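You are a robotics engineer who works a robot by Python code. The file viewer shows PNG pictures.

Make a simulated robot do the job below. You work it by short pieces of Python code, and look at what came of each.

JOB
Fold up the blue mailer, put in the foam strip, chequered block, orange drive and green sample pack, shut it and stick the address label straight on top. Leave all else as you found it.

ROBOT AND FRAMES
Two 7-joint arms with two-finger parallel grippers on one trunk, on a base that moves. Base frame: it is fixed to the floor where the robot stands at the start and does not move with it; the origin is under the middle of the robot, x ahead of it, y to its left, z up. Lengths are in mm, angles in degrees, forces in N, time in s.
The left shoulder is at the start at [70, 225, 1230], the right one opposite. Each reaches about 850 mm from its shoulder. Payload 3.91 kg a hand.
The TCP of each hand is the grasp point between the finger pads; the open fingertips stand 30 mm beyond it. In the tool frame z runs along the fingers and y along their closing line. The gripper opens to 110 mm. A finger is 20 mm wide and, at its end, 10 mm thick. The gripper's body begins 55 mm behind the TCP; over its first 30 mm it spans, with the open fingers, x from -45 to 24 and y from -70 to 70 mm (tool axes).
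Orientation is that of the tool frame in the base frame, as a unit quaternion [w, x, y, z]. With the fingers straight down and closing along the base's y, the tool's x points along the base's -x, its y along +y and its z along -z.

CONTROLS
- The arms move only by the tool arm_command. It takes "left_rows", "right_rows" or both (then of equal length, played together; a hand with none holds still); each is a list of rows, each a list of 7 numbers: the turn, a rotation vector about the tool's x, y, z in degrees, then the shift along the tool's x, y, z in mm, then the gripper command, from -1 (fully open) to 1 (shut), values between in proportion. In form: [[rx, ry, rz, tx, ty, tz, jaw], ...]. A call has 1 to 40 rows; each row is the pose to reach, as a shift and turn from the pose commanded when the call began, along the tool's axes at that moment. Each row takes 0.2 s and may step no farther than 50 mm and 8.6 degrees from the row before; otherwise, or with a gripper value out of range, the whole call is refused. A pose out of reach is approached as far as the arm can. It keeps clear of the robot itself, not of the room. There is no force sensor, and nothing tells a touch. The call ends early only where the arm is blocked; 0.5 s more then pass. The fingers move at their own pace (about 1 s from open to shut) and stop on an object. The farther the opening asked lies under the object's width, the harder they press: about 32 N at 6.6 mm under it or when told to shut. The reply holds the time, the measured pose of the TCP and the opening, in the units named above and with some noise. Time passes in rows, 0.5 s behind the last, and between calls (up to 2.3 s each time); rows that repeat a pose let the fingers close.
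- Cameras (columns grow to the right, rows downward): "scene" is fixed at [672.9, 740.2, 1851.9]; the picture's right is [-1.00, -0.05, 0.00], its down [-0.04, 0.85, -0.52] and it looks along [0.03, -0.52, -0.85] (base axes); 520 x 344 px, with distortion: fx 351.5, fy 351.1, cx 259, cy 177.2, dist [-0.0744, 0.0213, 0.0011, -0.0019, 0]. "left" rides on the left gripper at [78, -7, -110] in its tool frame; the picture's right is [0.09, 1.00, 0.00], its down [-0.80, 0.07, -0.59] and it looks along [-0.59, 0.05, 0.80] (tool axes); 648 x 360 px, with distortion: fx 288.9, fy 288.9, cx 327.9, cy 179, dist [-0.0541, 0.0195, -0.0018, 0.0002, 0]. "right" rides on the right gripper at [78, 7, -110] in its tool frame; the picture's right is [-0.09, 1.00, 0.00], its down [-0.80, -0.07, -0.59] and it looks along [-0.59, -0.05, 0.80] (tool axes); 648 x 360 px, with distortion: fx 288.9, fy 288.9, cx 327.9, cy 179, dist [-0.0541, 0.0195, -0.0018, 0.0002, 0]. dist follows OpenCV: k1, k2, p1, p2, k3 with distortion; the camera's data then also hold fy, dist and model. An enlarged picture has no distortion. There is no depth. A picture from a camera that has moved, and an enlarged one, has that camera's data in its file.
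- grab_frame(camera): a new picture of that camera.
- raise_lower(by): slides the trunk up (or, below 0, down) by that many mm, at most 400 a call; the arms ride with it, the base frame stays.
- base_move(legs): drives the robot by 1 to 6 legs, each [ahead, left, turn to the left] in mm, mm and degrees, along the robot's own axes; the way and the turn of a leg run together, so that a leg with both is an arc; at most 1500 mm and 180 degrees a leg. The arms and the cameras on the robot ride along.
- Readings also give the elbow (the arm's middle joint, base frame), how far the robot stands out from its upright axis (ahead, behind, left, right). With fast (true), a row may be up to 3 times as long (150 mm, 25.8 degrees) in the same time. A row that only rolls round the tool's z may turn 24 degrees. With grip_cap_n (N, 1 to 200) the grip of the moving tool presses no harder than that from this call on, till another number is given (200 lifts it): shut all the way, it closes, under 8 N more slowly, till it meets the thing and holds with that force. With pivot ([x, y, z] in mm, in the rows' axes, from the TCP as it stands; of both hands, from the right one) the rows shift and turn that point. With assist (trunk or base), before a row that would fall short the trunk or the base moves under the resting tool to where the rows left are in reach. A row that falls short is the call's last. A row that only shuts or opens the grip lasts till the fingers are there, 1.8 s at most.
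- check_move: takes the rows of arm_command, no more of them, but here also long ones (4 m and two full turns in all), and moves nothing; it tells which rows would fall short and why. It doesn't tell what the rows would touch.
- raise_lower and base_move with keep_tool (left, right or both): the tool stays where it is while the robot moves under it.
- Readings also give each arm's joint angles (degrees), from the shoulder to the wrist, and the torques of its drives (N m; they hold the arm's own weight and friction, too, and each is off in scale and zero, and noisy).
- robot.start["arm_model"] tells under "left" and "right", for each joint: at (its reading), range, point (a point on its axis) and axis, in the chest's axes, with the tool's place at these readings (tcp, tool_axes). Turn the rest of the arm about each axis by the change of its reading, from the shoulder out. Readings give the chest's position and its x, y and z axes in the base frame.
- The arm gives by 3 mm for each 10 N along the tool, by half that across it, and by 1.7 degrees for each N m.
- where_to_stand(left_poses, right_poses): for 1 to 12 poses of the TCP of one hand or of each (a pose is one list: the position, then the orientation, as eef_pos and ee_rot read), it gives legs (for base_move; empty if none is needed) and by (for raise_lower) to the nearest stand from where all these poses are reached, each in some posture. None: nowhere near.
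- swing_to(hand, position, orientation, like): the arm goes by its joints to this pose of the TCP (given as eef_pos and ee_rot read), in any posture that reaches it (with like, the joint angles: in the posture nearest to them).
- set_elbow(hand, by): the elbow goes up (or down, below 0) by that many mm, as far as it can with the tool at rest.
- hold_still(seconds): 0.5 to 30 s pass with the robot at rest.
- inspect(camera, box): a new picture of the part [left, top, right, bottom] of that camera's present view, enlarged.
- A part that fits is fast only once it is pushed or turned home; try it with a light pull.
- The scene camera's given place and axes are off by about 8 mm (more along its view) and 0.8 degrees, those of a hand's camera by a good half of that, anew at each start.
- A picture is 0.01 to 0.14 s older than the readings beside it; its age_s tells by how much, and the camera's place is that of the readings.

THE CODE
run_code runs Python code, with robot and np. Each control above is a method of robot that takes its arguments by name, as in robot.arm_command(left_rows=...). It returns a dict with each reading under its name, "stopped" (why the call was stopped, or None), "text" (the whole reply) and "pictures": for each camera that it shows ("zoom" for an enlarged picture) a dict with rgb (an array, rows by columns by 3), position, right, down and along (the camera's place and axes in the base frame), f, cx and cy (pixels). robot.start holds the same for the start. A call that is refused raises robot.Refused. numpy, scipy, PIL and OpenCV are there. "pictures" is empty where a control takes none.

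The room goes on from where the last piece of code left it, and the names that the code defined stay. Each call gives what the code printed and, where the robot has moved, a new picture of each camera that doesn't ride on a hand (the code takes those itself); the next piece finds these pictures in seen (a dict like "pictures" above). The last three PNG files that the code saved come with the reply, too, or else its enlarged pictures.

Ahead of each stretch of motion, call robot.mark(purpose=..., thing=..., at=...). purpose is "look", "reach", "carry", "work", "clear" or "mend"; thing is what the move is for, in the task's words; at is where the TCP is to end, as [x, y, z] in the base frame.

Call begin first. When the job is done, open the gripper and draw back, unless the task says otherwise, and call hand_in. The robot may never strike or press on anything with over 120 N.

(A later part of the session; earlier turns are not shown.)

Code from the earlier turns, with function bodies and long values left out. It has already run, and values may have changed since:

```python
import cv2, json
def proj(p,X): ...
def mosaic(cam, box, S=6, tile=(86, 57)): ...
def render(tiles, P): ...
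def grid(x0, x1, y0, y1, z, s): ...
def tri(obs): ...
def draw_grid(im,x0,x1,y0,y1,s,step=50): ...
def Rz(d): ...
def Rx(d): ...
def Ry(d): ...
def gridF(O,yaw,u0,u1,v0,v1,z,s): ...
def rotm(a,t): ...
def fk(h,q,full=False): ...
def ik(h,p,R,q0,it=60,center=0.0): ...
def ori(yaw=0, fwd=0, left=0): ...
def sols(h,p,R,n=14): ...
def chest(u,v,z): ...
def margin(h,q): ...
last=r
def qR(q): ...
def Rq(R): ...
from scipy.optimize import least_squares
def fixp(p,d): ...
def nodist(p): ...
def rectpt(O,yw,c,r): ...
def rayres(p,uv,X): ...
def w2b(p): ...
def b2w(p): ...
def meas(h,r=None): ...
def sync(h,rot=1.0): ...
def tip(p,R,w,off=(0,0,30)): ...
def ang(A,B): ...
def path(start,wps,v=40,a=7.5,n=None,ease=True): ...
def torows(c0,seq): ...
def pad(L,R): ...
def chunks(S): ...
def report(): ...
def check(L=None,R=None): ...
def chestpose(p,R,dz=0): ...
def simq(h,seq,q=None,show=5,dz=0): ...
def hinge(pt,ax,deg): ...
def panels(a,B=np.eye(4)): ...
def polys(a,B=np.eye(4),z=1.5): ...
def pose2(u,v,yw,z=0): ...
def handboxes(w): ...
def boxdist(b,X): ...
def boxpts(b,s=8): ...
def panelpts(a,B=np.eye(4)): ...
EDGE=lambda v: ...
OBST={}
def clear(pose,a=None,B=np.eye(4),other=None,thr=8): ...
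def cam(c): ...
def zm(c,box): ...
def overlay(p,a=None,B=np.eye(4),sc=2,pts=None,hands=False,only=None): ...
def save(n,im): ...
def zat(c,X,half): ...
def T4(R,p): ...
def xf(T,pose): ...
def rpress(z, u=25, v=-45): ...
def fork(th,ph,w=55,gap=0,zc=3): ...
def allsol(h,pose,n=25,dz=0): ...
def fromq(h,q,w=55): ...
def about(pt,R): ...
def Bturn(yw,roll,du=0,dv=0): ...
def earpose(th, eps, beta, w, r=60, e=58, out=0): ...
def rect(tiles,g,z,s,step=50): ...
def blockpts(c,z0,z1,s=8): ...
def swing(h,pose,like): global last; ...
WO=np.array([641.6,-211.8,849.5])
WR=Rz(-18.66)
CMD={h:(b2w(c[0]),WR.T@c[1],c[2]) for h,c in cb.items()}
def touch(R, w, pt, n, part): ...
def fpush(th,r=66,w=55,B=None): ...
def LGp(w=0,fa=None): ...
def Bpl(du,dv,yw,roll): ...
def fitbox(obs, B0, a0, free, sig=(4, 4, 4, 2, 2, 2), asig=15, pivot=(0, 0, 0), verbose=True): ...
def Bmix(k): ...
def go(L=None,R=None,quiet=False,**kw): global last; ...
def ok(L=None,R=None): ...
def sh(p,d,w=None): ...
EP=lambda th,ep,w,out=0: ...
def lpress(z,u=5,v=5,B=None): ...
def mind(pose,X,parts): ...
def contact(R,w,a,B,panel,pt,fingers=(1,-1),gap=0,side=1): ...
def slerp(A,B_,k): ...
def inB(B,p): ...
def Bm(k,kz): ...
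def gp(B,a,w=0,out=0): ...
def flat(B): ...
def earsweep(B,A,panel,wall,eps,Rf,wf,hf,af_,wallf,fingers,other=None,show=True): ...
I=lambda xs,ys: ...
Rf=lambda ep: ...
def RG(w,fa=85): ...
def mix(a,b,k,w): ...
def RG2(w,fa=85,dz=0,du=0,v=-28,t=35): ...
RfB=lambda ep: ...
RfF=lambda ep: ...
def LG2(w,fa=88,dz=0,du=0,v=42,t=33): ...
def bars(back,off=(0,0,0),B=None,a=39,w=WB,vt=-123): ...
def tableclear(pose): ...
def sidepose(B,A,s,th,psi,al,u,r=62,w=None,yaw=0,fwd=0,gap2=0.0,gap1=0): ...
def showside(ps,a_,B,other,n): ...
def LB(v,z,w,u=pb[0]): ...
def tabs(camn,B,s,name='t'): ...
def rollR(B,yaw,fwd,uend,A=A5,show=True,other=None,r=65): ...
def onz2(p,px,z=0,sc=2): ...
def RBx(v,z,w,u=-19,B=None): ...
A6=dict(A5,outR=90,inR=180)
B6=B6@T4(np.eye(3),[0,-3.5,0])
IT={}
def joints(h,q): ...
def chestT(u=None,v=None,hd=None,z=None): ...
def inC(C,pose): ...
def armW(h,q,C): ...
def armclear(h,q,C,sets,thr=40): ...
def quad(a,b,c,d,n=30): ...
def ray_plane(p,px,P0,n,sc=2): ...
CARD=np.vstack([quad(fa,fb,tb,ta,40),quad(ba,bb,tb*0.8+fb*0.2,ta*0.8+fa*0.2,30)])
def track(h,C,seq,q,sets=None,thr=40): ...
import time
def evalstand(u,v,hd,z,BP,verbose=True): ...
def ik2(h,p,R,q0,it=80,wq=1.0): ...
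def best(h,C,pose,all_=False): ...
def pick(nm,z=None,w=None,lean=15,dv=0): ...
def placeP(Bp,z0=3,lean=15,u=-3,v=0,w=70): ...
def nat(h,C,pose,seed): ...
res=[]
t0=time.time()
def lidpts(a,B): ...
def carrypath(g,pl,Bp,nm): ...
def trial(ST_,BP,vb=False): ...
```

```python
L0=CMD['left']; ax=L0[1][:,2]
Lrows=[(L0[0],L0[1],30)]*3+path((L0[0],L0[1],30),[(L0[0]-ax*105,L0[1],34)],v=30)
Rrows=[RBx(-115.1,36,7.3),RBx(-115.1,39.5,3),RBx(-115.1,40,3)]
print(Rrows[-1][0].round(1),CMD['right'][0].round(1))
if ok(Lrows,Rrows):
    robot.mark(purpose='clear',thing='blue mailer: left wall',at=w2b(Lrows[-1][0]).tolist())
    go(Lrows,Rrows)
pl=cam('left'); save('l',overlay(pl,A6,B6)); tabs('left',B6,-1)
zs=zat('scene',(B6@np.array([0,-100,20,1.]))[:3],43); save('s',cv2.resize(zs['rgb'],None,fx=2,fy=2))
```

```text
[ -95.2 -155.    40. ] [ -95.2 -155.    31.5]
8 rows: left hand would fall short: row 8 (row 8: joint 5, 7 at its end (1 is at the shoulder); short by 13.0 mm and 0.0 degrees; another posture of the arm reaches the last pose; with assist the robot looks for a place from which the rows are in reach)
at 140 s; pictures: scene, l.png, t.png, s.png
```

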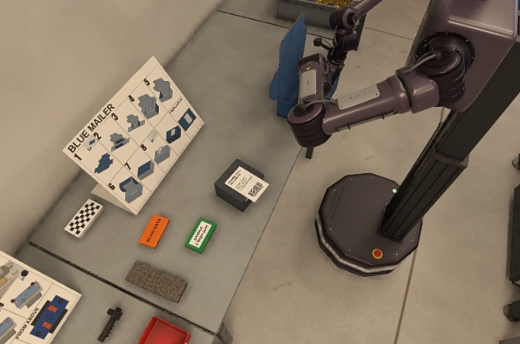

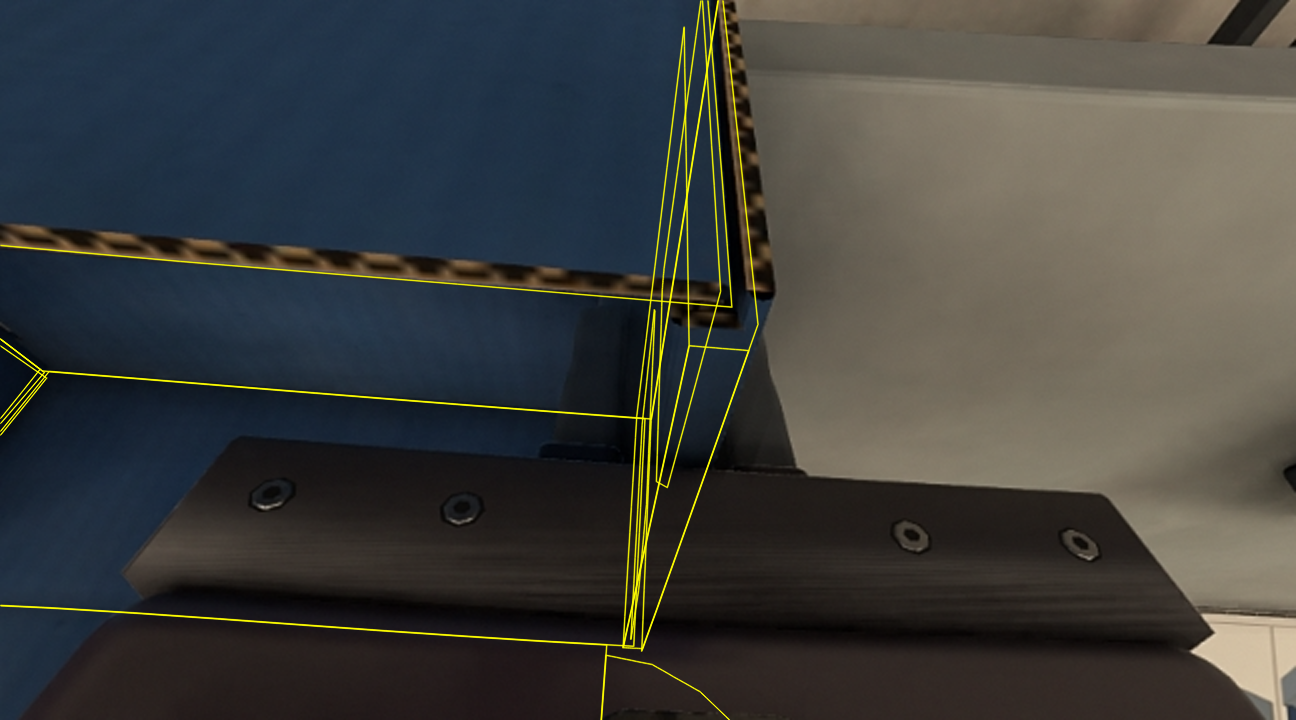

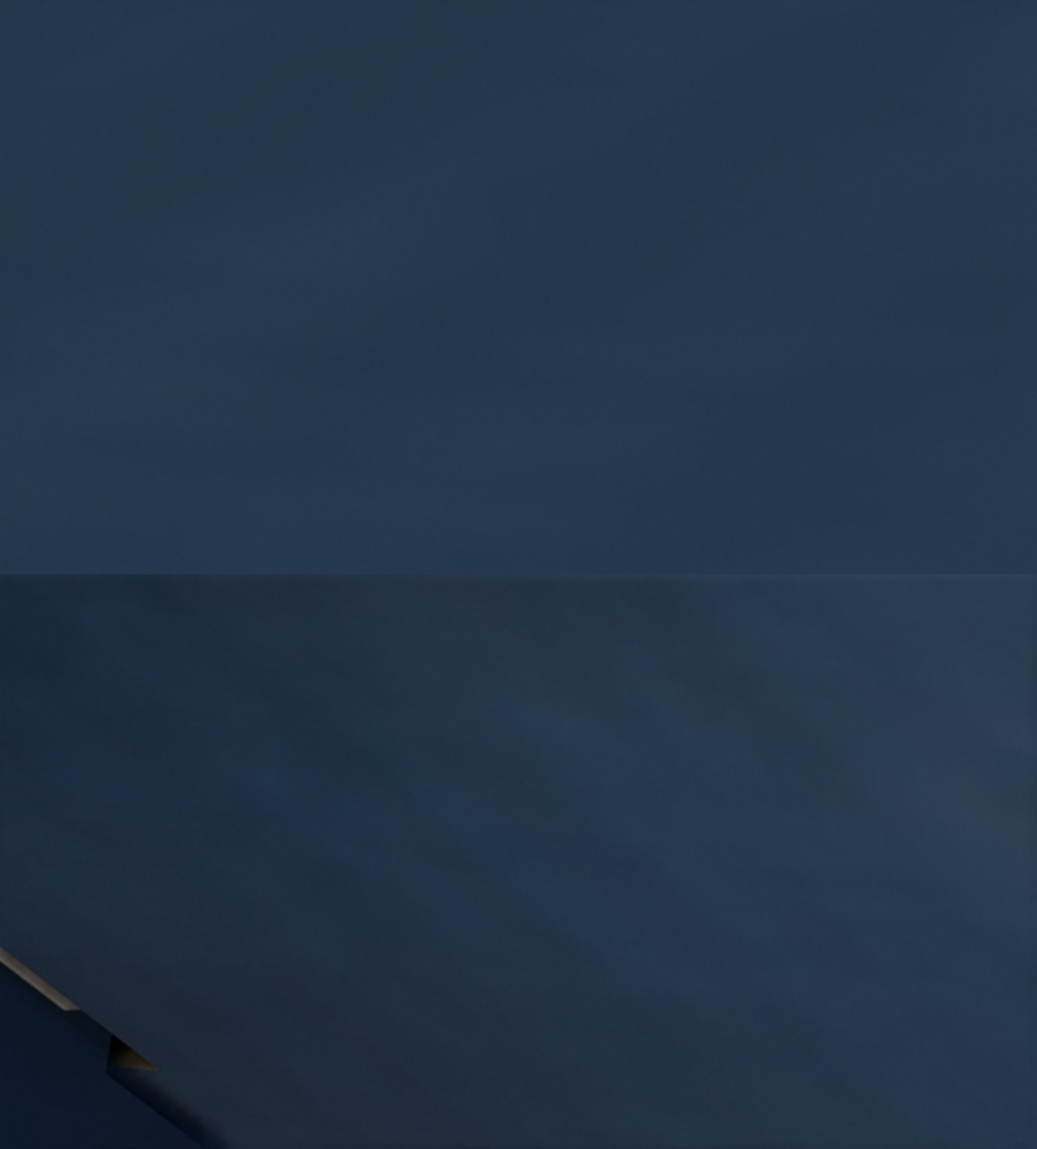

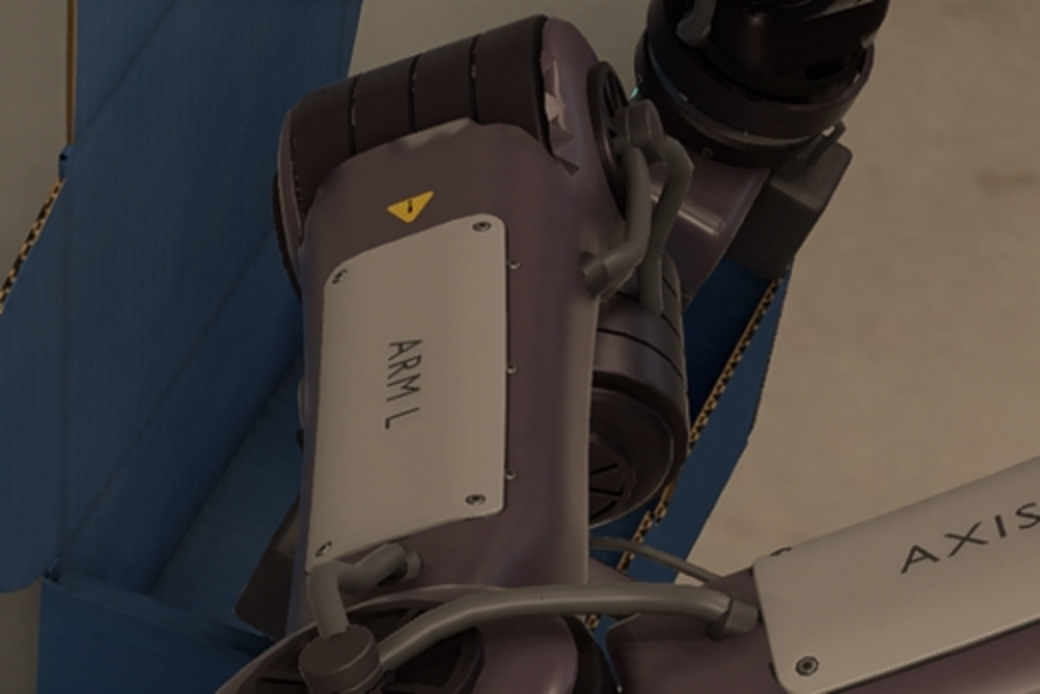

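```python
L0=CMD['left']
Lup=xf(B6,(np.array([-18,120,135.]),ori(-6,27,4),40))
Lrows=[(L0[0],L0[1],36)]*3+path((L0[0],L0[1],36),[Lup],v=30)
for r in Lrows[2:]: print(inB(B6,r[0]),clear(r,A6,B6,other=CMD['right'],thr=12))
if ok(Lrows,Rrows):
    robot.mark(purpose='clear',thing='blue mailer: left wall',at=w2b(Lrows[-1][0]).tolist())
    go(Lrows,Rrows)
    pl=cam('left'); save('l',overlay(pl,A6,B6)); tabs('left',B6,-1)
```

```text
[-14. 115.  44.] {'tip-1/base': 9.6, 'rail/feL': 7.4, 'rail/outL': 2.8, 'rail/stL': 3.0, 'rail/inL': 3.0}
[-14. 115.  57.] {}
[-15. 117.  79.] {'tip-1/inL': 11.7}
[-16. 118. 102.] {'tip-1/stL': 10.8, 'tip-1/inL': 10.1}
[-17. 119. 125.] {'tip-1/stL': 9.7, 'tip-1/inL': 9.7}
[-18. 120. 135.] {}
8 rows: every row is in reach
left p [-77.   79.1 134. ] err [ 0.9 -0.3 -1. ] rot [-0.1  0.2  0. ] w 39.0 q [  80.   28. -101.  119.  -84.  -42.  173.]
right p [ -93.9 -154.4   40. ] err [ 1.3  0.6 -0. ] rot [-0.2  0.4  0. ] w 9.0 q [ 51.  47. -82. 112. -69. -46. -33.]
t 142.6 chest [-486.4    8.   478.4]
at 143 s; pictures: scene, l.png, t.png
```

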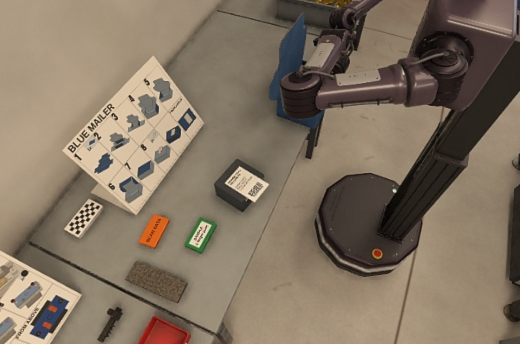

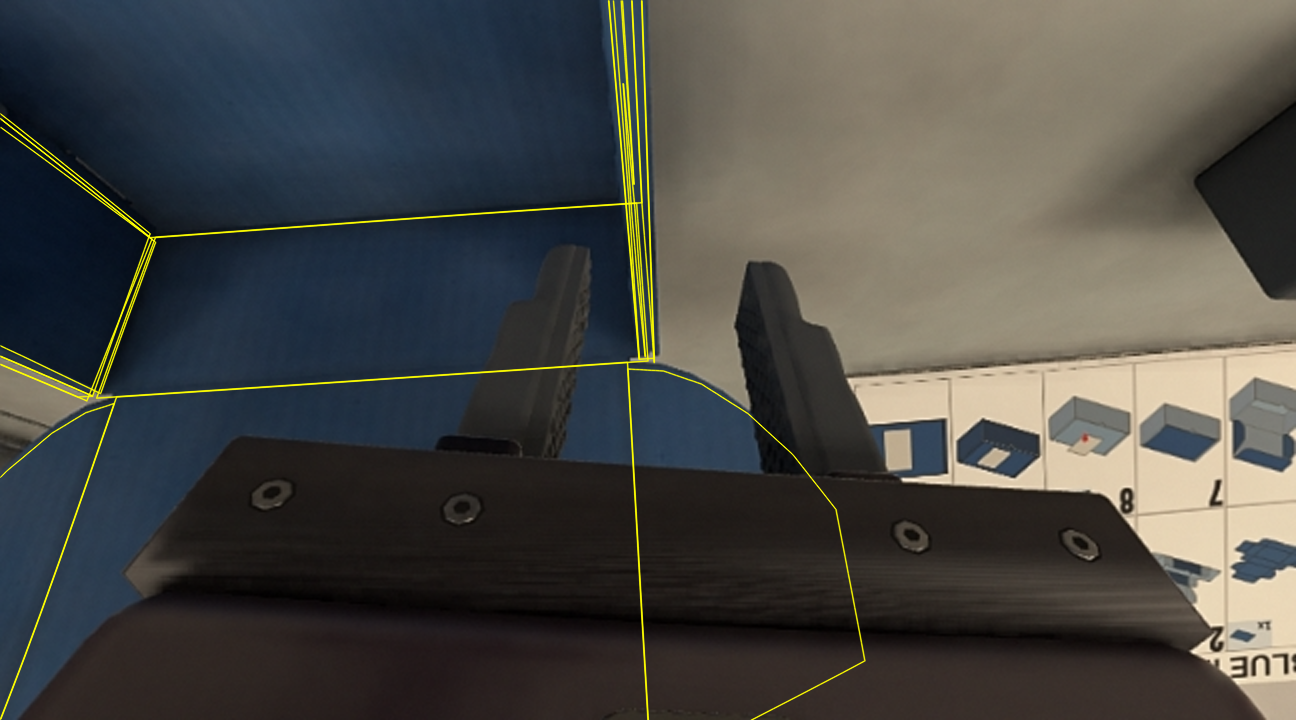

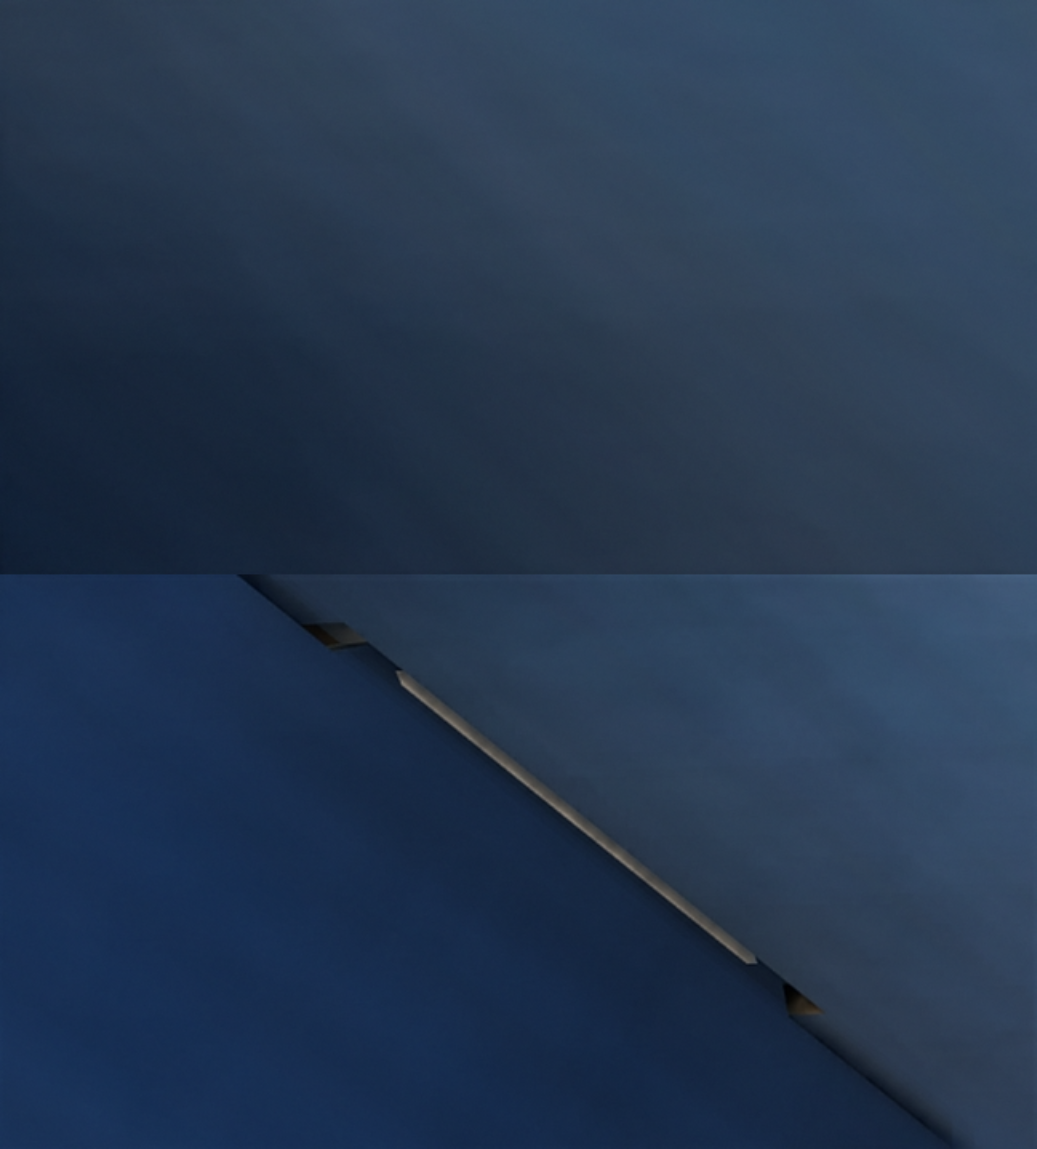

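```python
def standT():
    x,y,h=last['robot x, y, heading']; p=b2w([x,y,WO[2]]); return pose2(p[0],p[1],h-np.degrees(np.arctan2(WR[1,0],WR[0,0])))
def legto(S1):
    D=np.linalg.inv(standT())@S1; th=np.arctan2(D[1,0],D[0,0])
    V=np.array([[np.sin(th)/th,-(1-np.cos(th))/th],[(1-np.cos(th))/th,np.sin(th)/th]]) if abs(th)>1e-4 else np.eye(2)
    a=np.linalg.solve(V,D[:2,3]); return [float(a[0]),float(a[1]),float(np.degrees(th))]
S1=pose2(-258,385,-20); Bp=pose2(62,150,-20); Tm=S1@np.linalg.inv(standT()); Ti=np.linalg.inv(Tm)
print(standT()[:3,3],legto(S1))
G=np.linalg.inv(B6)@T4(CMD['right'][1],CMD['right'][0])       # right hand in the box frame
def holdR(B,w=3): T=B@G; return (T[:3,3],T[:3,:3],w)
Bc=Ti@pose2(62,150,-20,16); print(Bc[:3,3])
Rrows=[CMD['right']]*2+path(CMD['right'],[sh(CMD['right'],[-3,-5,12]),holdR(Bc)],v=12,a=3)
hovF=xf(Ti,sh(pick('foam'),[-8,0,115]))
L0=CMD['left']
Lrows=path(L0,[(np.array([-70,230,150.]),slerp(L0[1],hovF[1],0.35),55),(np.array([-150,420,155.]),slerp(L0[1],hovF[1],0.75),70),hovF],v=42,a=7)
print(hovF[0].round()); Lr,Rr=pad(Lrows,Rrows)
for l,r in zip(Lr,Rr):
    Bi=T4(r[1],r[0])@np.linalg.inv(G); c=clear(l,A6,Bi,other=r,thr=20)
    if c: print(l[0].round(),c)
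print(ok(Lr,Rr))
# sweep of box and hands during the drive
leg=legto(S1); S0_=standT()
for t in np.linspace(0,1,7):
    th=np.radians(leg[2]*t)+1e-9; V=np.array([[np.sin(th)/th,-(1-np.cos(th))/th],[(1-np.cos(th))/th,np.sin(th)/th]]); d=V@np.array(leg[:2])*t
    Tt=S0_@pose2(d[0],d[1],np.degrees(th))@np.linalg.inv(S0_); X=np.vstack(list(panelpts(A6,Tt@Bc).values()))
    from scipy.spatial import cKDTree
    print(round(t,2),(Tt@Bc)[:3,3].round(),{k:round(cKDTree(v).query(X)[0].min()) for k,v in OBST.items()},clear(xf(Tt,hovF),thr=50))
```

```text
[-488.49    9.4     0.  ] [158.75914631724902, 413.24915914602434, -18.960000000000004]
[-109.49 -108.88   16.  ]
[-293.  505.  149.]
[-75. 102. 138.] {'tip-1/outL': 16.1, 'tip-1/stL': 15.8, 'tip-1/inL': 15.9}
14 rows: every row is in reach
True
0.0 [-109. -109.   16.] {'disp': 307, 'card': 349} {}
0.17 [-87. -62.  16.] {'disp': 262, 'card': 301} {}
0.33 [-62. -16.  16.] {'disp': 222, 'card': 254} {}
0.5 [-34.  28.  16.] {'disp': 191, 'card': 207} {}
0.67 [-5. 70. 16.] {'disp': 170, 'card': 162} {}
0.83 [ 28. 111.  16.] {'disp': 119, 'card': 119} {}
1.0 [ 62. 150.  16.] {'disp': 70, 'card': 81} {}
at 143 s; pictures: scene
```

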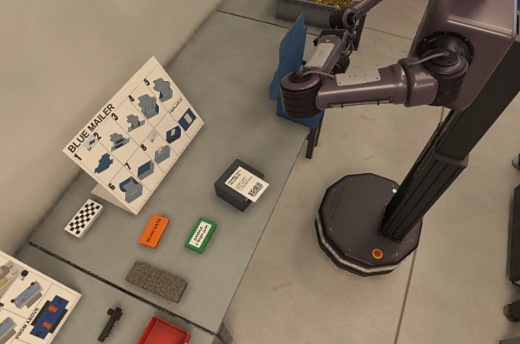

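```python
robot.mark(purpose='carry',thing='blue mailer, to the items',at=w2b(Rrows[-1][0]).tolist())
go(Lr,Rr)
zs=zat('scene',Bc[:3,3]+[0,0,60],90); save('s',overlay(zs,A6,Bc))
zt=zat('scene',(Bc@np.array([0,-100,20,1.]))[:3],43); save('t',cv2.resize(zt['rgb'],None,fx=2,fy=2))
```

```text
left p [-295.2  505.7  146.8] err [-2.6  1.2 -1.8] rot [0.2 0.2 0.1] w 78.8 q [  87.  141. -107.  131.  -59.  -13.   97.]
right p [-130.2 -223.5   54.3] err [ 0.3  0.1 -1.7] rot [-0.4  0.2  0.2] w 9.0 q [ 49.  66. -82. 123. -60. -42. -46.]
t 146.5 chest [-488.4    9.8  475.9]
at 147 s; pictures: scene, s.png, t.png
```

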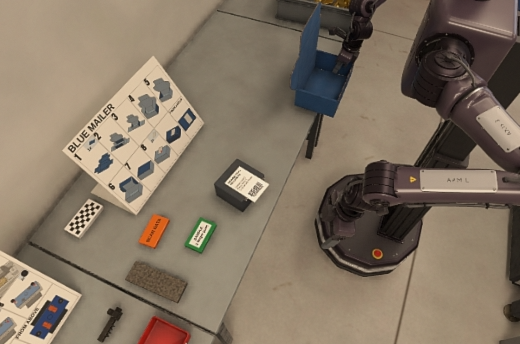

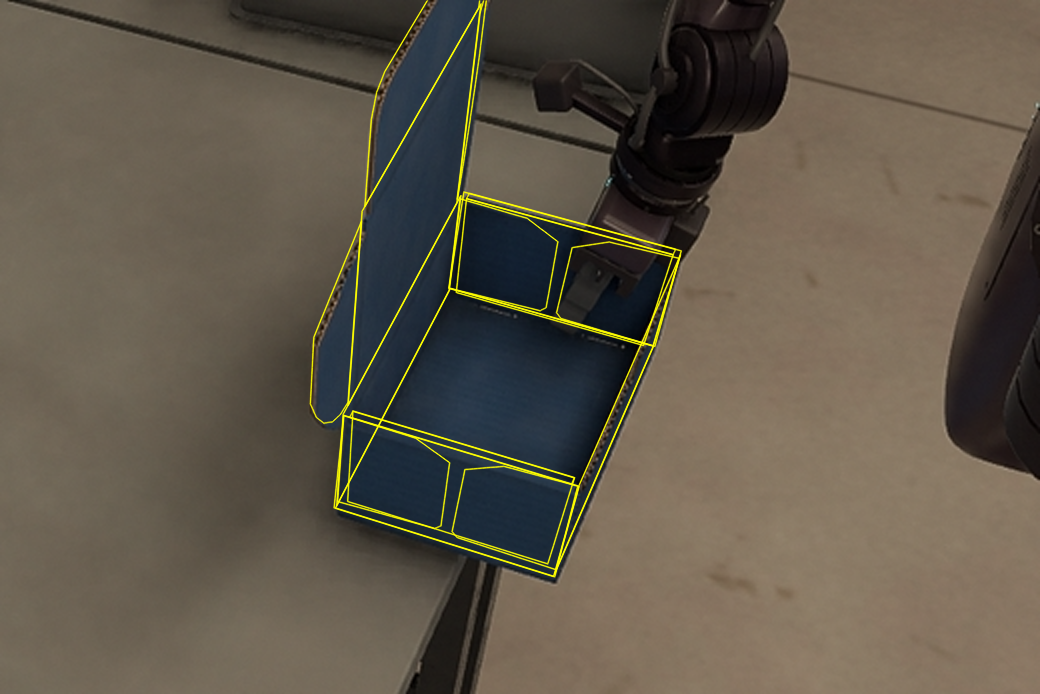

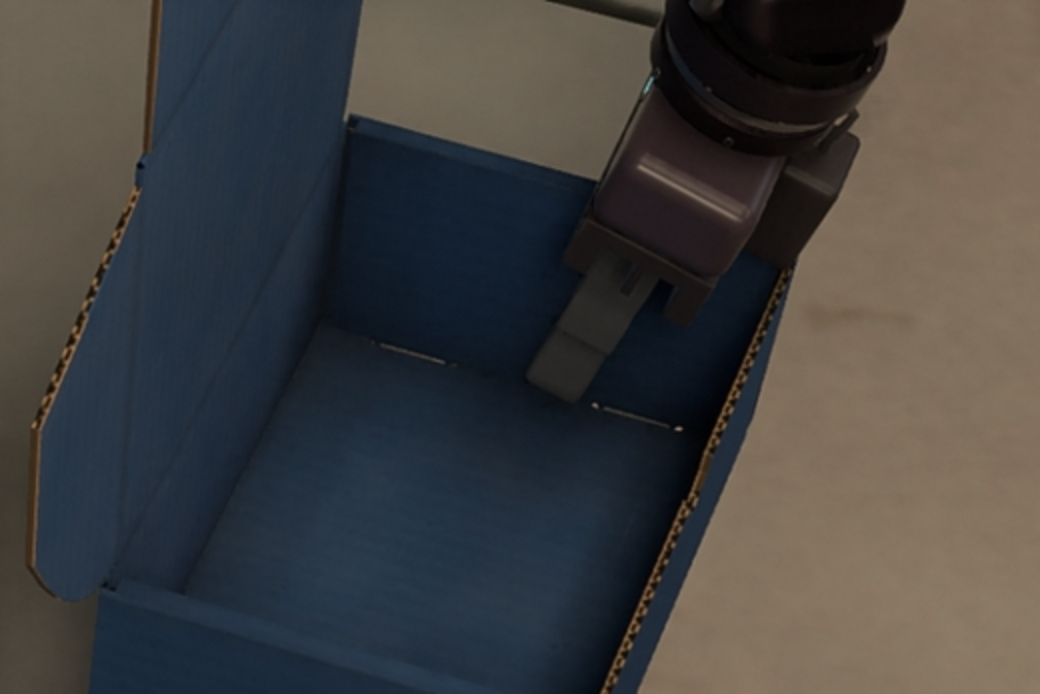

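```python
print(b2w(last['left_elbow']).round(),last['stands out'])
zs0=zat('scene',Bc[:3,3]+[0,0,50],62); save('s',cv2.resize(zs0['rgb'],None,fx=2,fy=2,interpolation=cv2.INTER_CUBIC)); save('o',overlay(zs0,A6,Bc))
last0=last
```

```text
[-631.  444.  481.] [428.0, 265.0, 554.0, 558.0]
at 147 s; pictures: s.png, o.png
```

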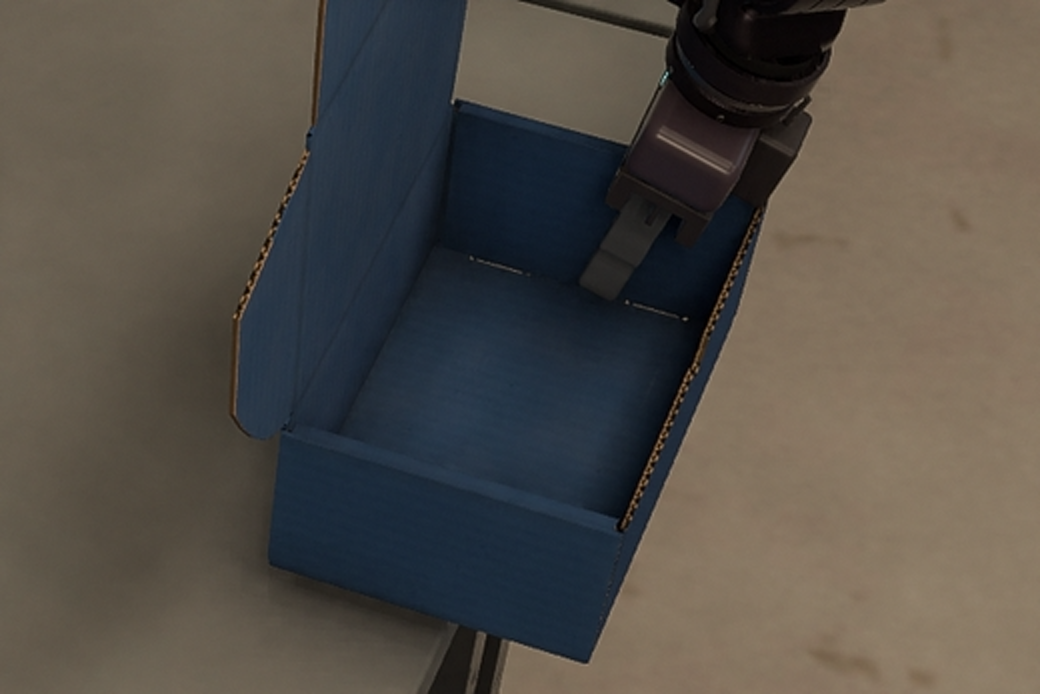

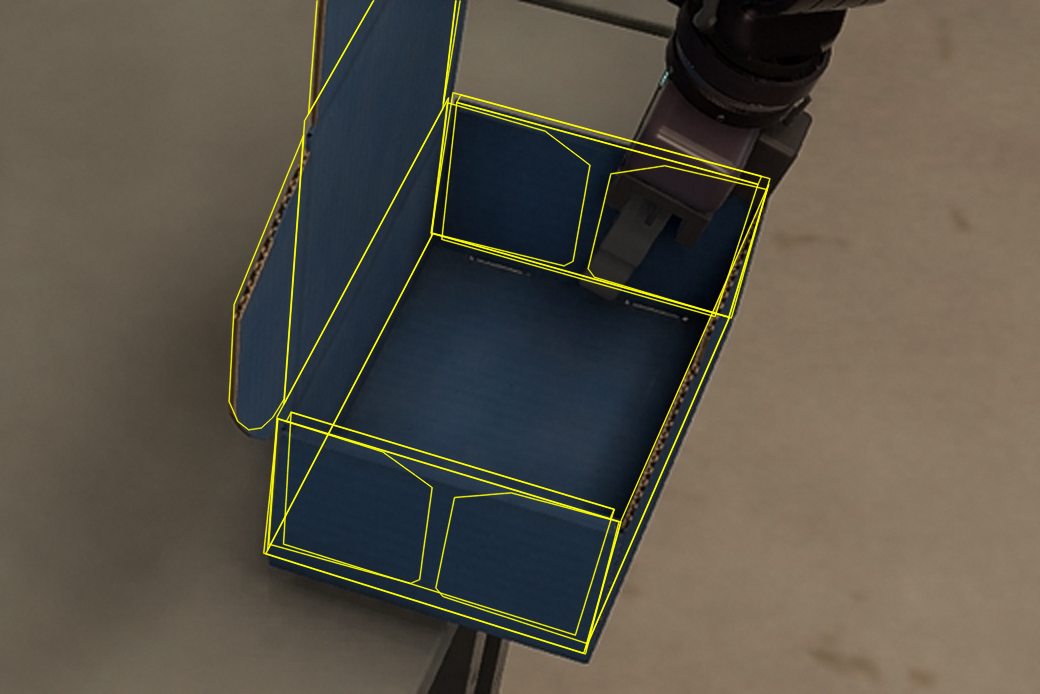

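```python
BOXP={'LBb':(78,120,0),'LFb':(-78,120,0),'LBt':(78,120,86.5),'LFt':(-78,120,86.5),'RBt':(78,-120,86.5),'RFt':(-78,-120,86.5),'RBb':(78,-120,0),'RFb':(-78,-120,0),'sRB':(55,-110.5,3),'sRF':(-55,-110.5,3)}
def fitB(obs,B0,zfree=False,verbose=True,sc=2):
    # obs: (picture, pixel in the 2x picture, point in the box frame)
    def mk(x): return B0@pose2(x[0],x[1],x[2],x[3] if zfree else 0)
    def f(x): return np.concatenate([rayres(p,(np.array(uv)+0.5)/sc-0.5,w2b((mk(x)@np.r_[BOXP.get(P,P) if isinstance(P,str) else P,1])[:3])) for p,uv,P in obs]+[x[3:]/5])
    s=least_squares(f,np.zeros(4)); Bn=mk(s.x)
    if verbose: print('B',Bn[:3,3].round(1),round(np.degrees(np.arctan2(Bn[1,0],Bn[0,0])),2),'d',s.x.round(1),'res',np.linalg.norm(s.fun[:-1].reshape(-1,3),axis=1).round(1))
    return Bn
o0=[(zs0,(269,563),'LBb'),(zs0,(587,662),'LFb'),(zs0,(282,431),'LBt'),(zs0,(621,533),'LFt'),(zs0,(455,100),'RBt'),(zs0,(471,258),'sRB'),(zs0,(686,319),'sRF')]
Bc_=Bc.copy(); Bc_[2,3]=13; Bb=fitB(o0,Bc_); S0_=standT()
leg=legto(S1); print(leg)
robot.mark(purpose='carry',thing='blue mailer, to the items',at=w2b(holdR(pose2(62,150,-20,16))[0]).tolist())
last=robot.base_move(legs=[leg]); print(last['stopped'],last['robot x, y, heading'])
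Tm=standT()@np.linalg.inv(S0_); print(standT()[:3,3].round(1))
for h in('left','right'): CMD[h]=xf(Tm,CMD[h])
report()
Bd=Tm@Bb
zs1=zat('scene',Bd[:3,3]+[0,0,50],62); save('s',cv2.resize(zs1['rgb'],None,fx=2,fy=2,interpolation=cv2.INTER_CUBIC)); save('o',overlay(zs1,A6,Bd))
def itempts(nm,x=None):
    x=IT[nm] if x is None else x; return np.array([(pose2(*x[:3])@np.array([a*x[3]/2,b*x[4]/2,x[5],1]))[:3] for a,b in((1,1),(1,-1),(-1,-1),(-1,1))])
pl=cam('left'); save('l',overlay(pl,pts=np.vstack([itempts(k) for k in IT])))
```

```text
B [-112.  -108.1   13. ] -0.8 d [-2.5  0.8  0.2  0. ] res [1.5 1.5 1.2 1.3 1.3 0.9 0.9]
[158.71016765669705, 413.3368680181795, -18.960000000000004]
None [504.4, 237.2, -37.8]
[-273.6  381.5    0. ]
left p [ 72.3 792.1 145.7] err [ 6.   0.7 -2.9] rot [ 0.2  0.3 -0.1] w 78.8 q [  87.  141. -107.  131.  -59.  -13.   97.]
right p [-1.6 47.4 54.3] err [ 4.2 -1.6 -1.7] rot [-0.3  0.2 -0.1] w 9.0 q [ 49.  66. -82. 123. -60. -42. -46.]
t 149.7 chest [-267.1  380.8  476.3]
at 150 s; pictures: scene, s.png, o.png, l.png
```

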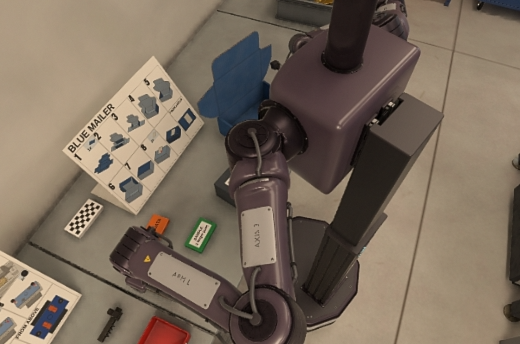

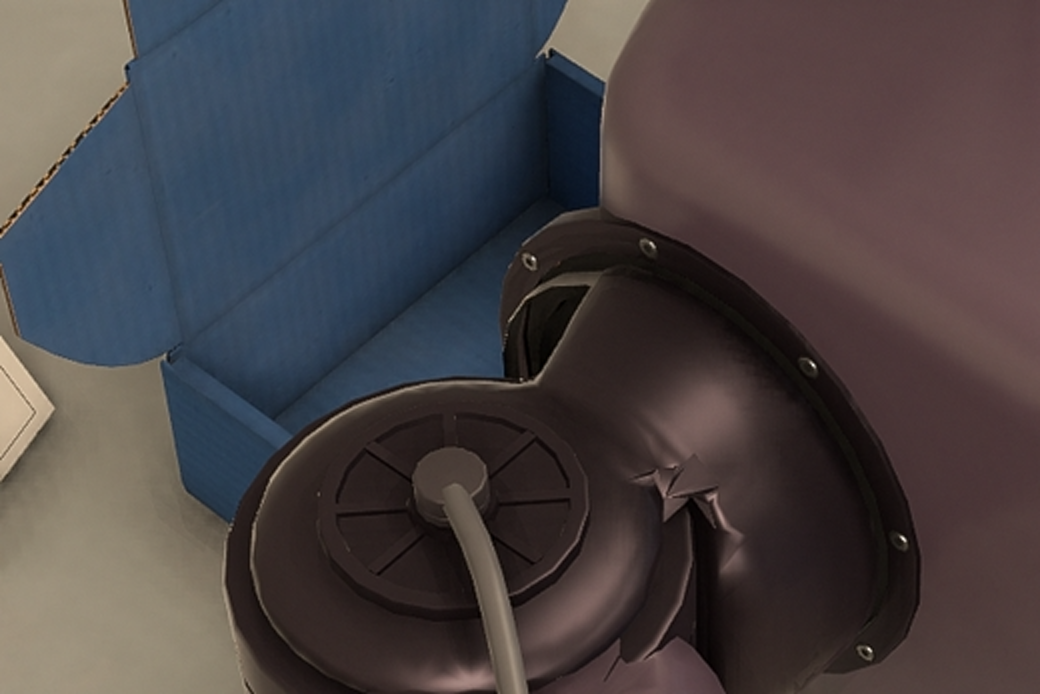

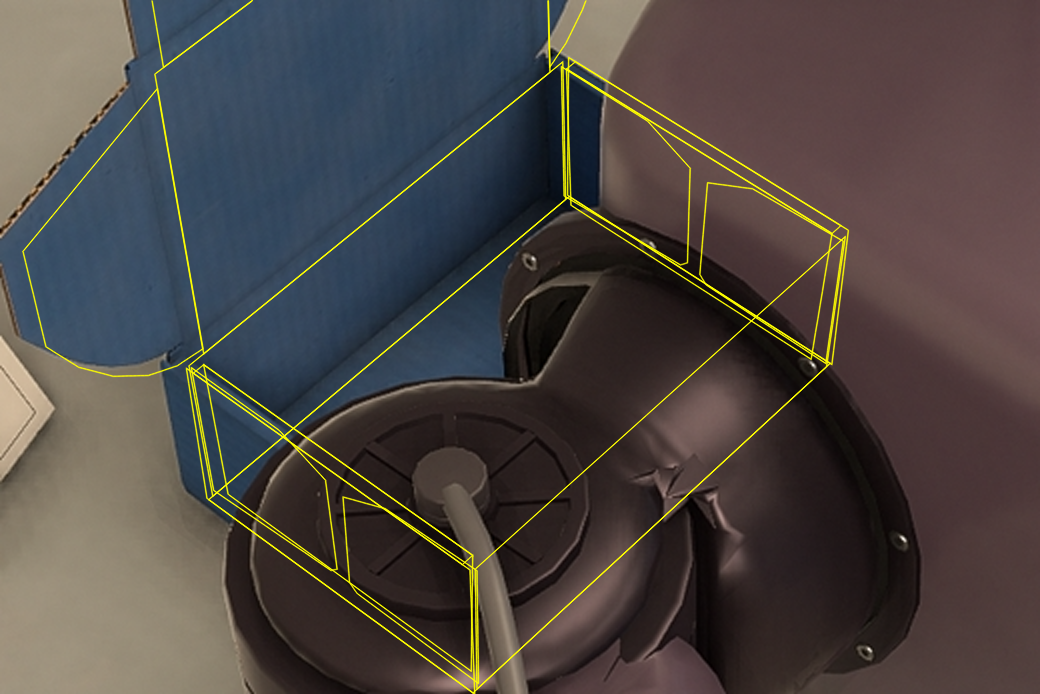

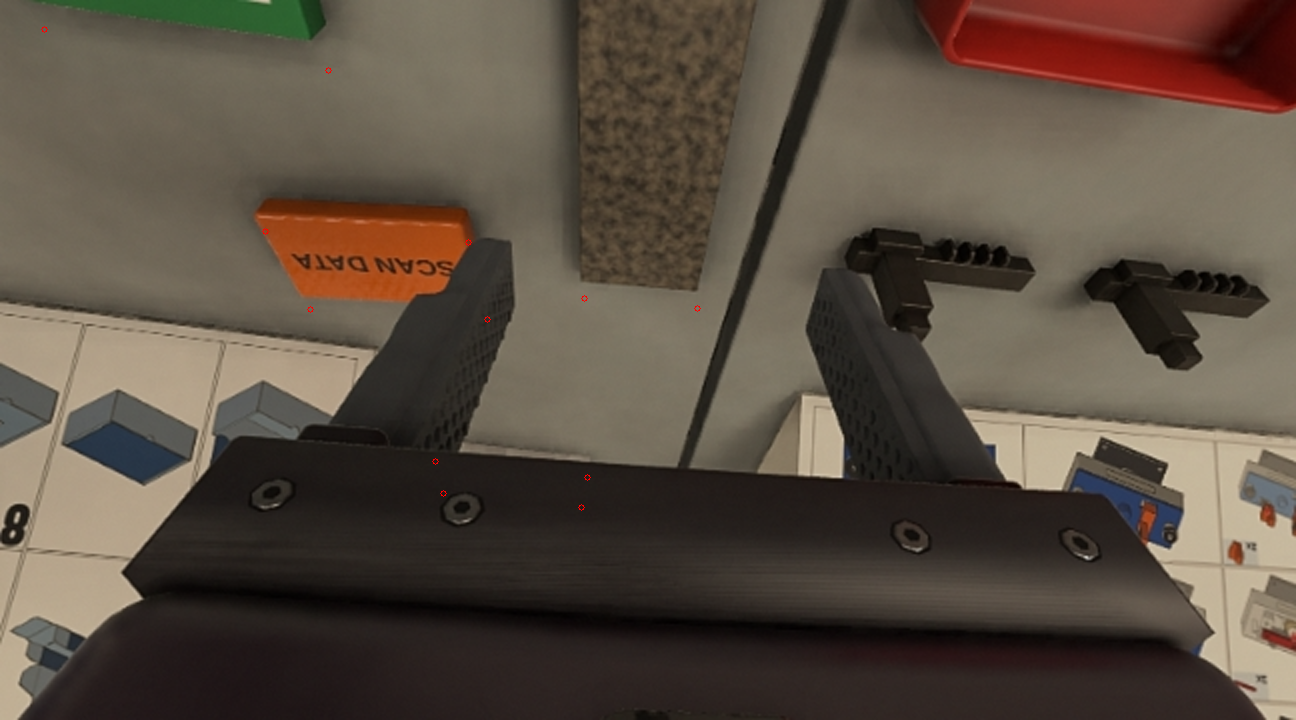

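```python
print(last['text'][:900])
def handT(h,r=None): p,R=meas(h,r); return T4(R,p)
TmR=handT('right')@np.linalg.inv(handT('right',last0)); TmL=handT('left')@np.linalg.inv(handT('left',last0))
print(TmR.round(3),TmL.round(3),Tm.round(3),sep='\n')
zl=zm('left',[100,0,400,167]); save('l',cv2.resize(zl['rgb'],None,fx=2,fy=2,interpolation=cv2.INTER_CUBIC))
pr=cam('right'); save('r',overlay(pr,A6,TmR@Bb))
```

```text
t: 149.7
left_eef_pos: [963.5, 515.5, 995.2]
left_ee_rot: [0.127, 0.144, 0.981, -0.017]
left_gripper_width: 78.8
left_joint angles: [87.0, 140.6, -106.9, 131.0, -59.0, -12.8, 96.7]
left_joint torques: [-3.53, 1.36, 5.47, 1.08, 0.53, 0.0, -0.01]
left_elbow: [654.7, 665.5, 1330.6]
right_eef_pos: [655.2, -166.4, 903.8]
right_ee_rot: [0.048, 0.937, -0.321, 0.13]
right_gripper_width: 9.0
right_joint angles: [48.7, 65.7, -81.8, 123.2, -59.7, -41.8, -46.1]
right_joint torques: [8.94, 5.0, 6.29, 3.42, 0.57, -0.25, 0.11]
right_elbow: [346.7, -264.0, 1237.4]
trunk travel left (down, up): [-821.0, 119.0]
robot x, y, heading: [504.4, 237.2, -37.8]
stands out: [428.0, 265.0, 556.0, 557.0]
chest position: [510.4, 234.4, 1325.8]
chest axes: [[0.7894, -0.6139, -0.0019], [0.6139, 0.7894, -0.0013], [0.0023, -0.0002, 1.0]]
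[[  0.95   0.32  -0.   192.57]
 [ -0.32   0.95  -0.   218.4 ]
 [  0.     0.     1.     0.48]
 [  0.     0.     0.     1.  ]]
[[  0.95   0.31   0.   193.22]
 [ -0.31   0.95   0.   218.98]
 [ -0.    -0.     1.    -0.66]
 [  0.     0.     0.     1.  ]]
[[  0.95   0.31   0.   187.75]
 [ -0.31   0.95   0.   220.9 ]
 [  0.     0.     1.     0.  ]
 [  0.     0.     0.     1.  ]]
at 150 s; pictures: l.png, r.png
```

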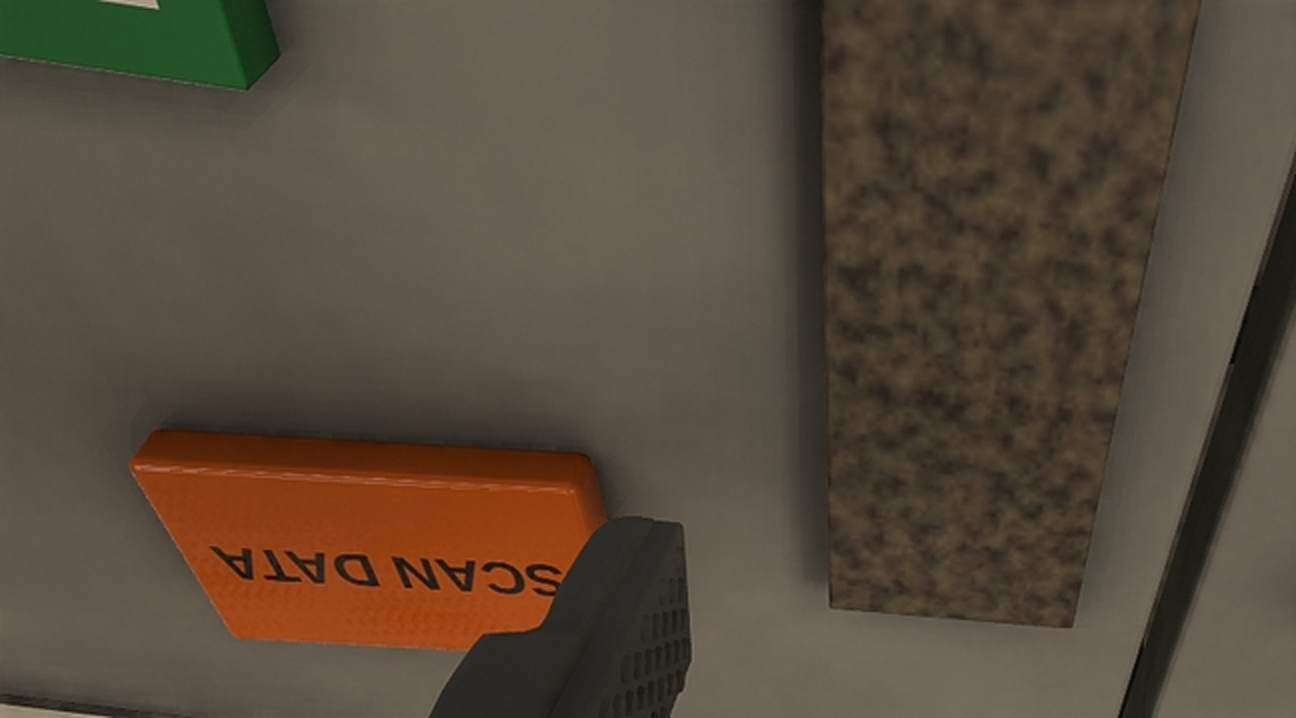

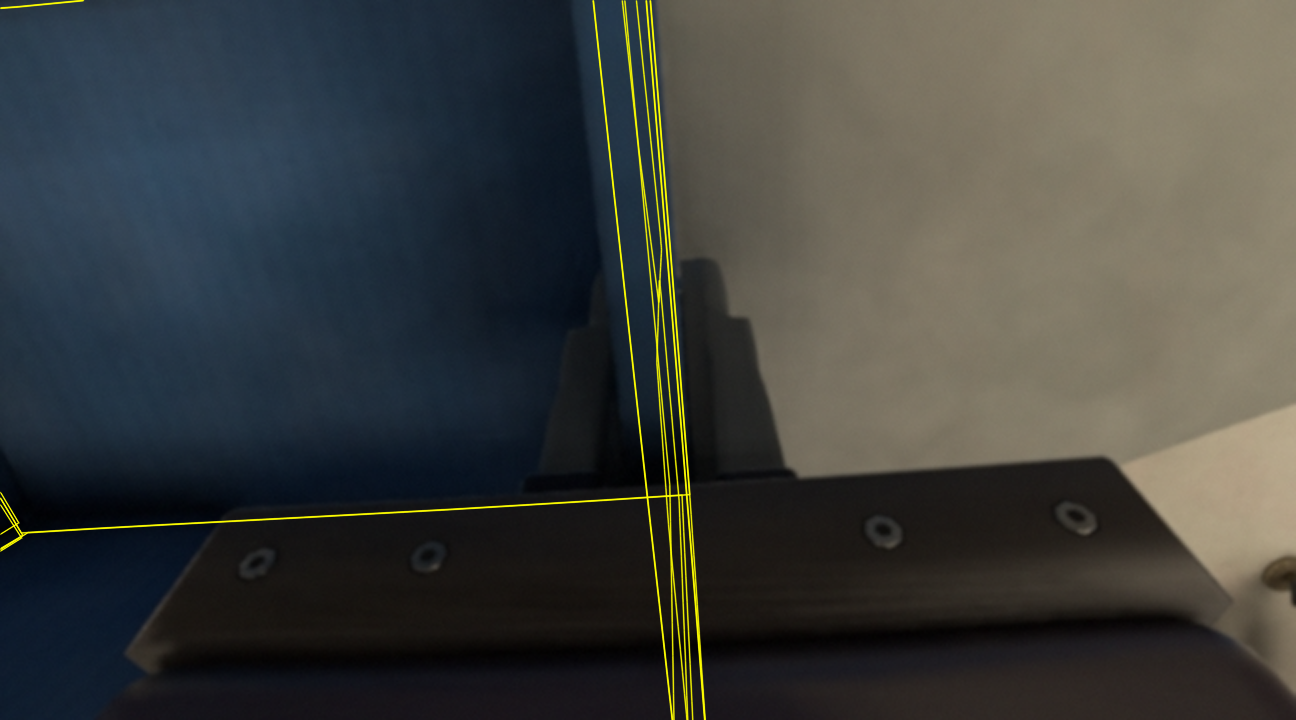

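```python
raw=robot.grab_frame(camera='left'); print(raw['text'][:700])
p=raw['pictures']['left']; pe=np.array(last['left_eef_pos'])+qR(last['left_ee_rot'])@np.array([78,-7,-110]); print(p['position'],pe)
Bd=TmR@Bb; Bd=pose2(Bd[0,3],Bd[1,3],np.degrees(np.arctan2(Bd[1,0],Bd[0,0])),13)
o1=[(zs1,(187,490),'LBb'),(zs1,(163,360),'LBt'),(zs1,(549,50),'RBt')]
Bt=fitB(o1,Bd); print('box odom',Bd[:3,3].round(1),'drift true<-odom',(Bt@np.linalg.inv(Bd)).round(4))
def corner(nm,a,b,top=1,x=None):
    x=IT[nm] if x is None else x; return (pose2(*x[:3])@np.array([a*x[3]/2,b*x[4]/2,x[5]*top,1]))[:3]
ol=[((831,608),corner('foam',1,-1)),((1074,628),corner('foam',1,1)),((248,91),corner('pack',1,1)),((280,54),corner('pack',1,1,0)),((127,467),corner('drive',-1,-1)),((236,639),corner('drive',1,-1)),((586,489),corner('drive',-1,1))]
for px,X in ol: print(X.round(1),(onz2(zl,px,X[2])-X).round(1))
```

```text
taken
[ 859.8  537.7 1080.4] [ 862.36  538.2  1081.74]
B [ 57.6 151.7  13. ] -18.96 d [4.9 2.3 0.2 0. ] res [1.5 0.2 1.7]
box odom [ 52.2 151.2  13. ] drift true<-odom [[ 1.   -0.    0.    6.03]
 [ 0.    1.    0.    0.34]
 [ 0.    0.    1.    0.  ]
 [ 0.    0.    0.    1.  ]]
[188.9 762.1  15.7] [-12.4  -1.9   0. ]
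[187.6 821.3  15.7] [-12.9  -1.7   0. ]
[ 82.2 662.6  13.8] [-10.3  -3.2  -0. ]
[ 82.2 662.6   0. ] [-10.9  -3.    0. ]
[167.8 605.6  12.3] [-8.7 -2.1 -0. ]
[222.8 608.9  12.3] [-10.   -0.9  -0. ]
[161.7 704.9  12.3] [-10.8  -0.3  -0. ]
at 150 s; pictures: none, as the robot has not moved
```

```python
DR=pose2(-9.5,-1,0)      # true (fixed camera) frame -> wheel frame, in W
def xfpic(p,D):
    p=dict(p); Rb=WR@D[:3,:3]@WR.T
    p['position']=w2b((D@np.r_[b2w(p['position']),1])[:3])
    for k in('right','down','along'): p[k]=Rb@np.array(p[k])
    return p
_cam,_zm=cam,zm
def cam(c): p=_cam(c); return xfpic(p,DR) if c=='scene' else p
def zm(c,box): p=_zm(c,box); return xfpic(p,DR) if c=='scene' else p
IT0={k:v.copy() for k,v in IT.items()}; OBST0={k:v.copy() for k,v in OBST.items()}
for k in IT: IT[k]=IT0[k]+[-11,-1.8,0,0,0,0]
for k in OBST: OBST[k]=OBST0[k]+[-10,-1.5,0]
CARD=OBST['card']; EDGE=lambda v:-130+0*v
CMD['left']=sh(CMD['left'],[3.5,0.5,-2]); CMD['right']=sh(CMD['right'],[1.7,-1,-1.5])
Bp=DR@Bt; Bp[2,3]=0; print(Bp[:3,3])
r0=CMD['right']; rd=(r0[0]*[1,1,0]+[0,0,39.5],r0[1],3)
park=xf(Bp,(np.array([-10,-255,235.]),ori(-110,8,40),40))
ax=r0[1][:,2]
Rrows=path(r0,[rd],v=6)+[sh(rd,[0,0,0],34)]*3+path(sh(rd,[0,0,0],34),[sh(rd,-ax*50,34),sh(rd,-ax*100+Bp[:3,1]*-8,36),park],v=32,a=7.5)
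gF=pick('foam'); gF=sh(gF,[0,0,1])
Lrows=path(CMD['left'],[sh(gF,[-3,0,45]),gF],v=22)
print(len(Rrows),len(Lrows))
for r in Rrows[5:]:
    c=clear(r,A6,Bp,thr=12)
    if c: print(inB(Bp,r[0]),c)
print(ok(Lrows,Rrows))
```

```text
[ 48.11 150.72   0.  ]
21 7
[ -16. -114.   40.] {'tip-1/base': 4.9, 'aux/front': 6.1, 'rail/feR': 3.5, 'aux/feR': 8.0, 'tip+1/outR': 11.2, 'fin+1/outR': 11.1, 'rail/outR': -1.0, 'aux/outR': 4.7, 'fin+1/stR': 11.1, 'rail/stR': -0.7, 'aux/stR': 5.8, 'rail/inR': -0.7, 'aux/inR': 5.8, 'tip+1/table': 7.9, 'tip-1/table': 7.9}
[ -16. -114.   40.] {'tip-1/base': 4.9, 'aux/front': 6.1, 'rail/feR': 3.5, 'aux/feR': 8.0, 'tip+1/outR': 11.2, 'fin+1/outR': 11.1, 'rail/outR': -1.0, 'aux/outR': 4.7, 'fin+1/stR': 11.1, 'rail/stR': -0.7, 'aux/stR': 5.8, 'rail/inR': -0.7, 'aux/inR': 5.8, 'tip+1/table': 7.9, 'tip-1/table': 7.9}
[ -21. -113.   56.] {'tip+1/outR': 10.2, 'fin+1/outR': 10.2, 'fin+1/stR': 10.2}
[ -29. -114.   86.] {'tip+1/outR': 11.0, 'fin+1/outR': 11.0, 'tip+1/stR': 11.1, 'fin+1/stR': 11.0}
[ -39. -118.  116.] {'tip-1/stR': 10.2, 'tip-1/inR': 10.2}
21 rows: every row is in reach
True
at 150 s; pictures: scene
```

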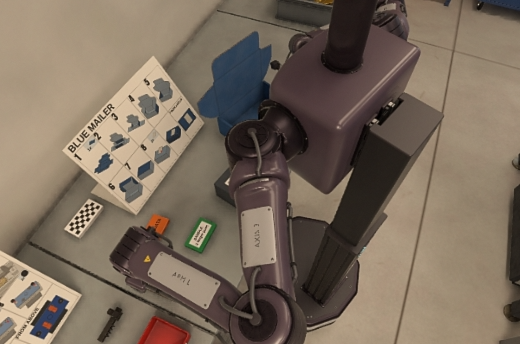

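```python
robot.mark(purpose='carry',thing='blue mailer, set down',at=w2b(rd[0]).tolist())
go(None,Rrows[:7],quiet=True); report()
Lrows=path(CMD['left'],[sh(gF,[-3,0,45]),sh(gF,[0,0,5])],v=14)
robot.mark(purpose='reach',thing='foam strip',at=w2b(gF[0]).tolist())
go(Lrows,Rrows[7:])
pl=cam('left'); save('l',overlay(pl,pts=np.vstack([itempts(k) for k in IT])))
pr=cam('right'); save('r',overlay(pr,A6,Bp))
zs=zat('scene',Bp[:3,3]+[0,0,50],62); save('o',overlay(zs,A6,Bp))
```

```text
left p [ 70.2 791.9 146.8] err [ 0.4 -0.   0.2] rot [ 0.3  0.2 -0.1] w 78.8 q [  87.  141. -107.  131.  -59.  -13.   97.]
right p [-2.  47.5 41.2] err [ 2.2 -0.5  1.7] rot [-0.2  0.4  0.1] w 34.2 q [ 47.  65. -83. 121. -56. -42. -49.]
t 151.6 chest [-268.   379.5  475.9]
left p [ 85.7 788.5  38.8] err [ 0.7  0.6 -0.8] rot [ 0.3  0.5 -0.2] w 78.8 q [  94.  129. -132.  118.  -40.  -20.   89.]
right p [-39.8 -86.7 236.5] err [4.4 0.5 1.5] rot [-0.2  0.3 -0. ] w 40.3 q [  54.  101.  -64.  111.  -59.   39. -138.]
t 155.8 chest [-268.5  380.2  474.8]
at 156 s; pictures: scene, l.png, r.png, o.png
```

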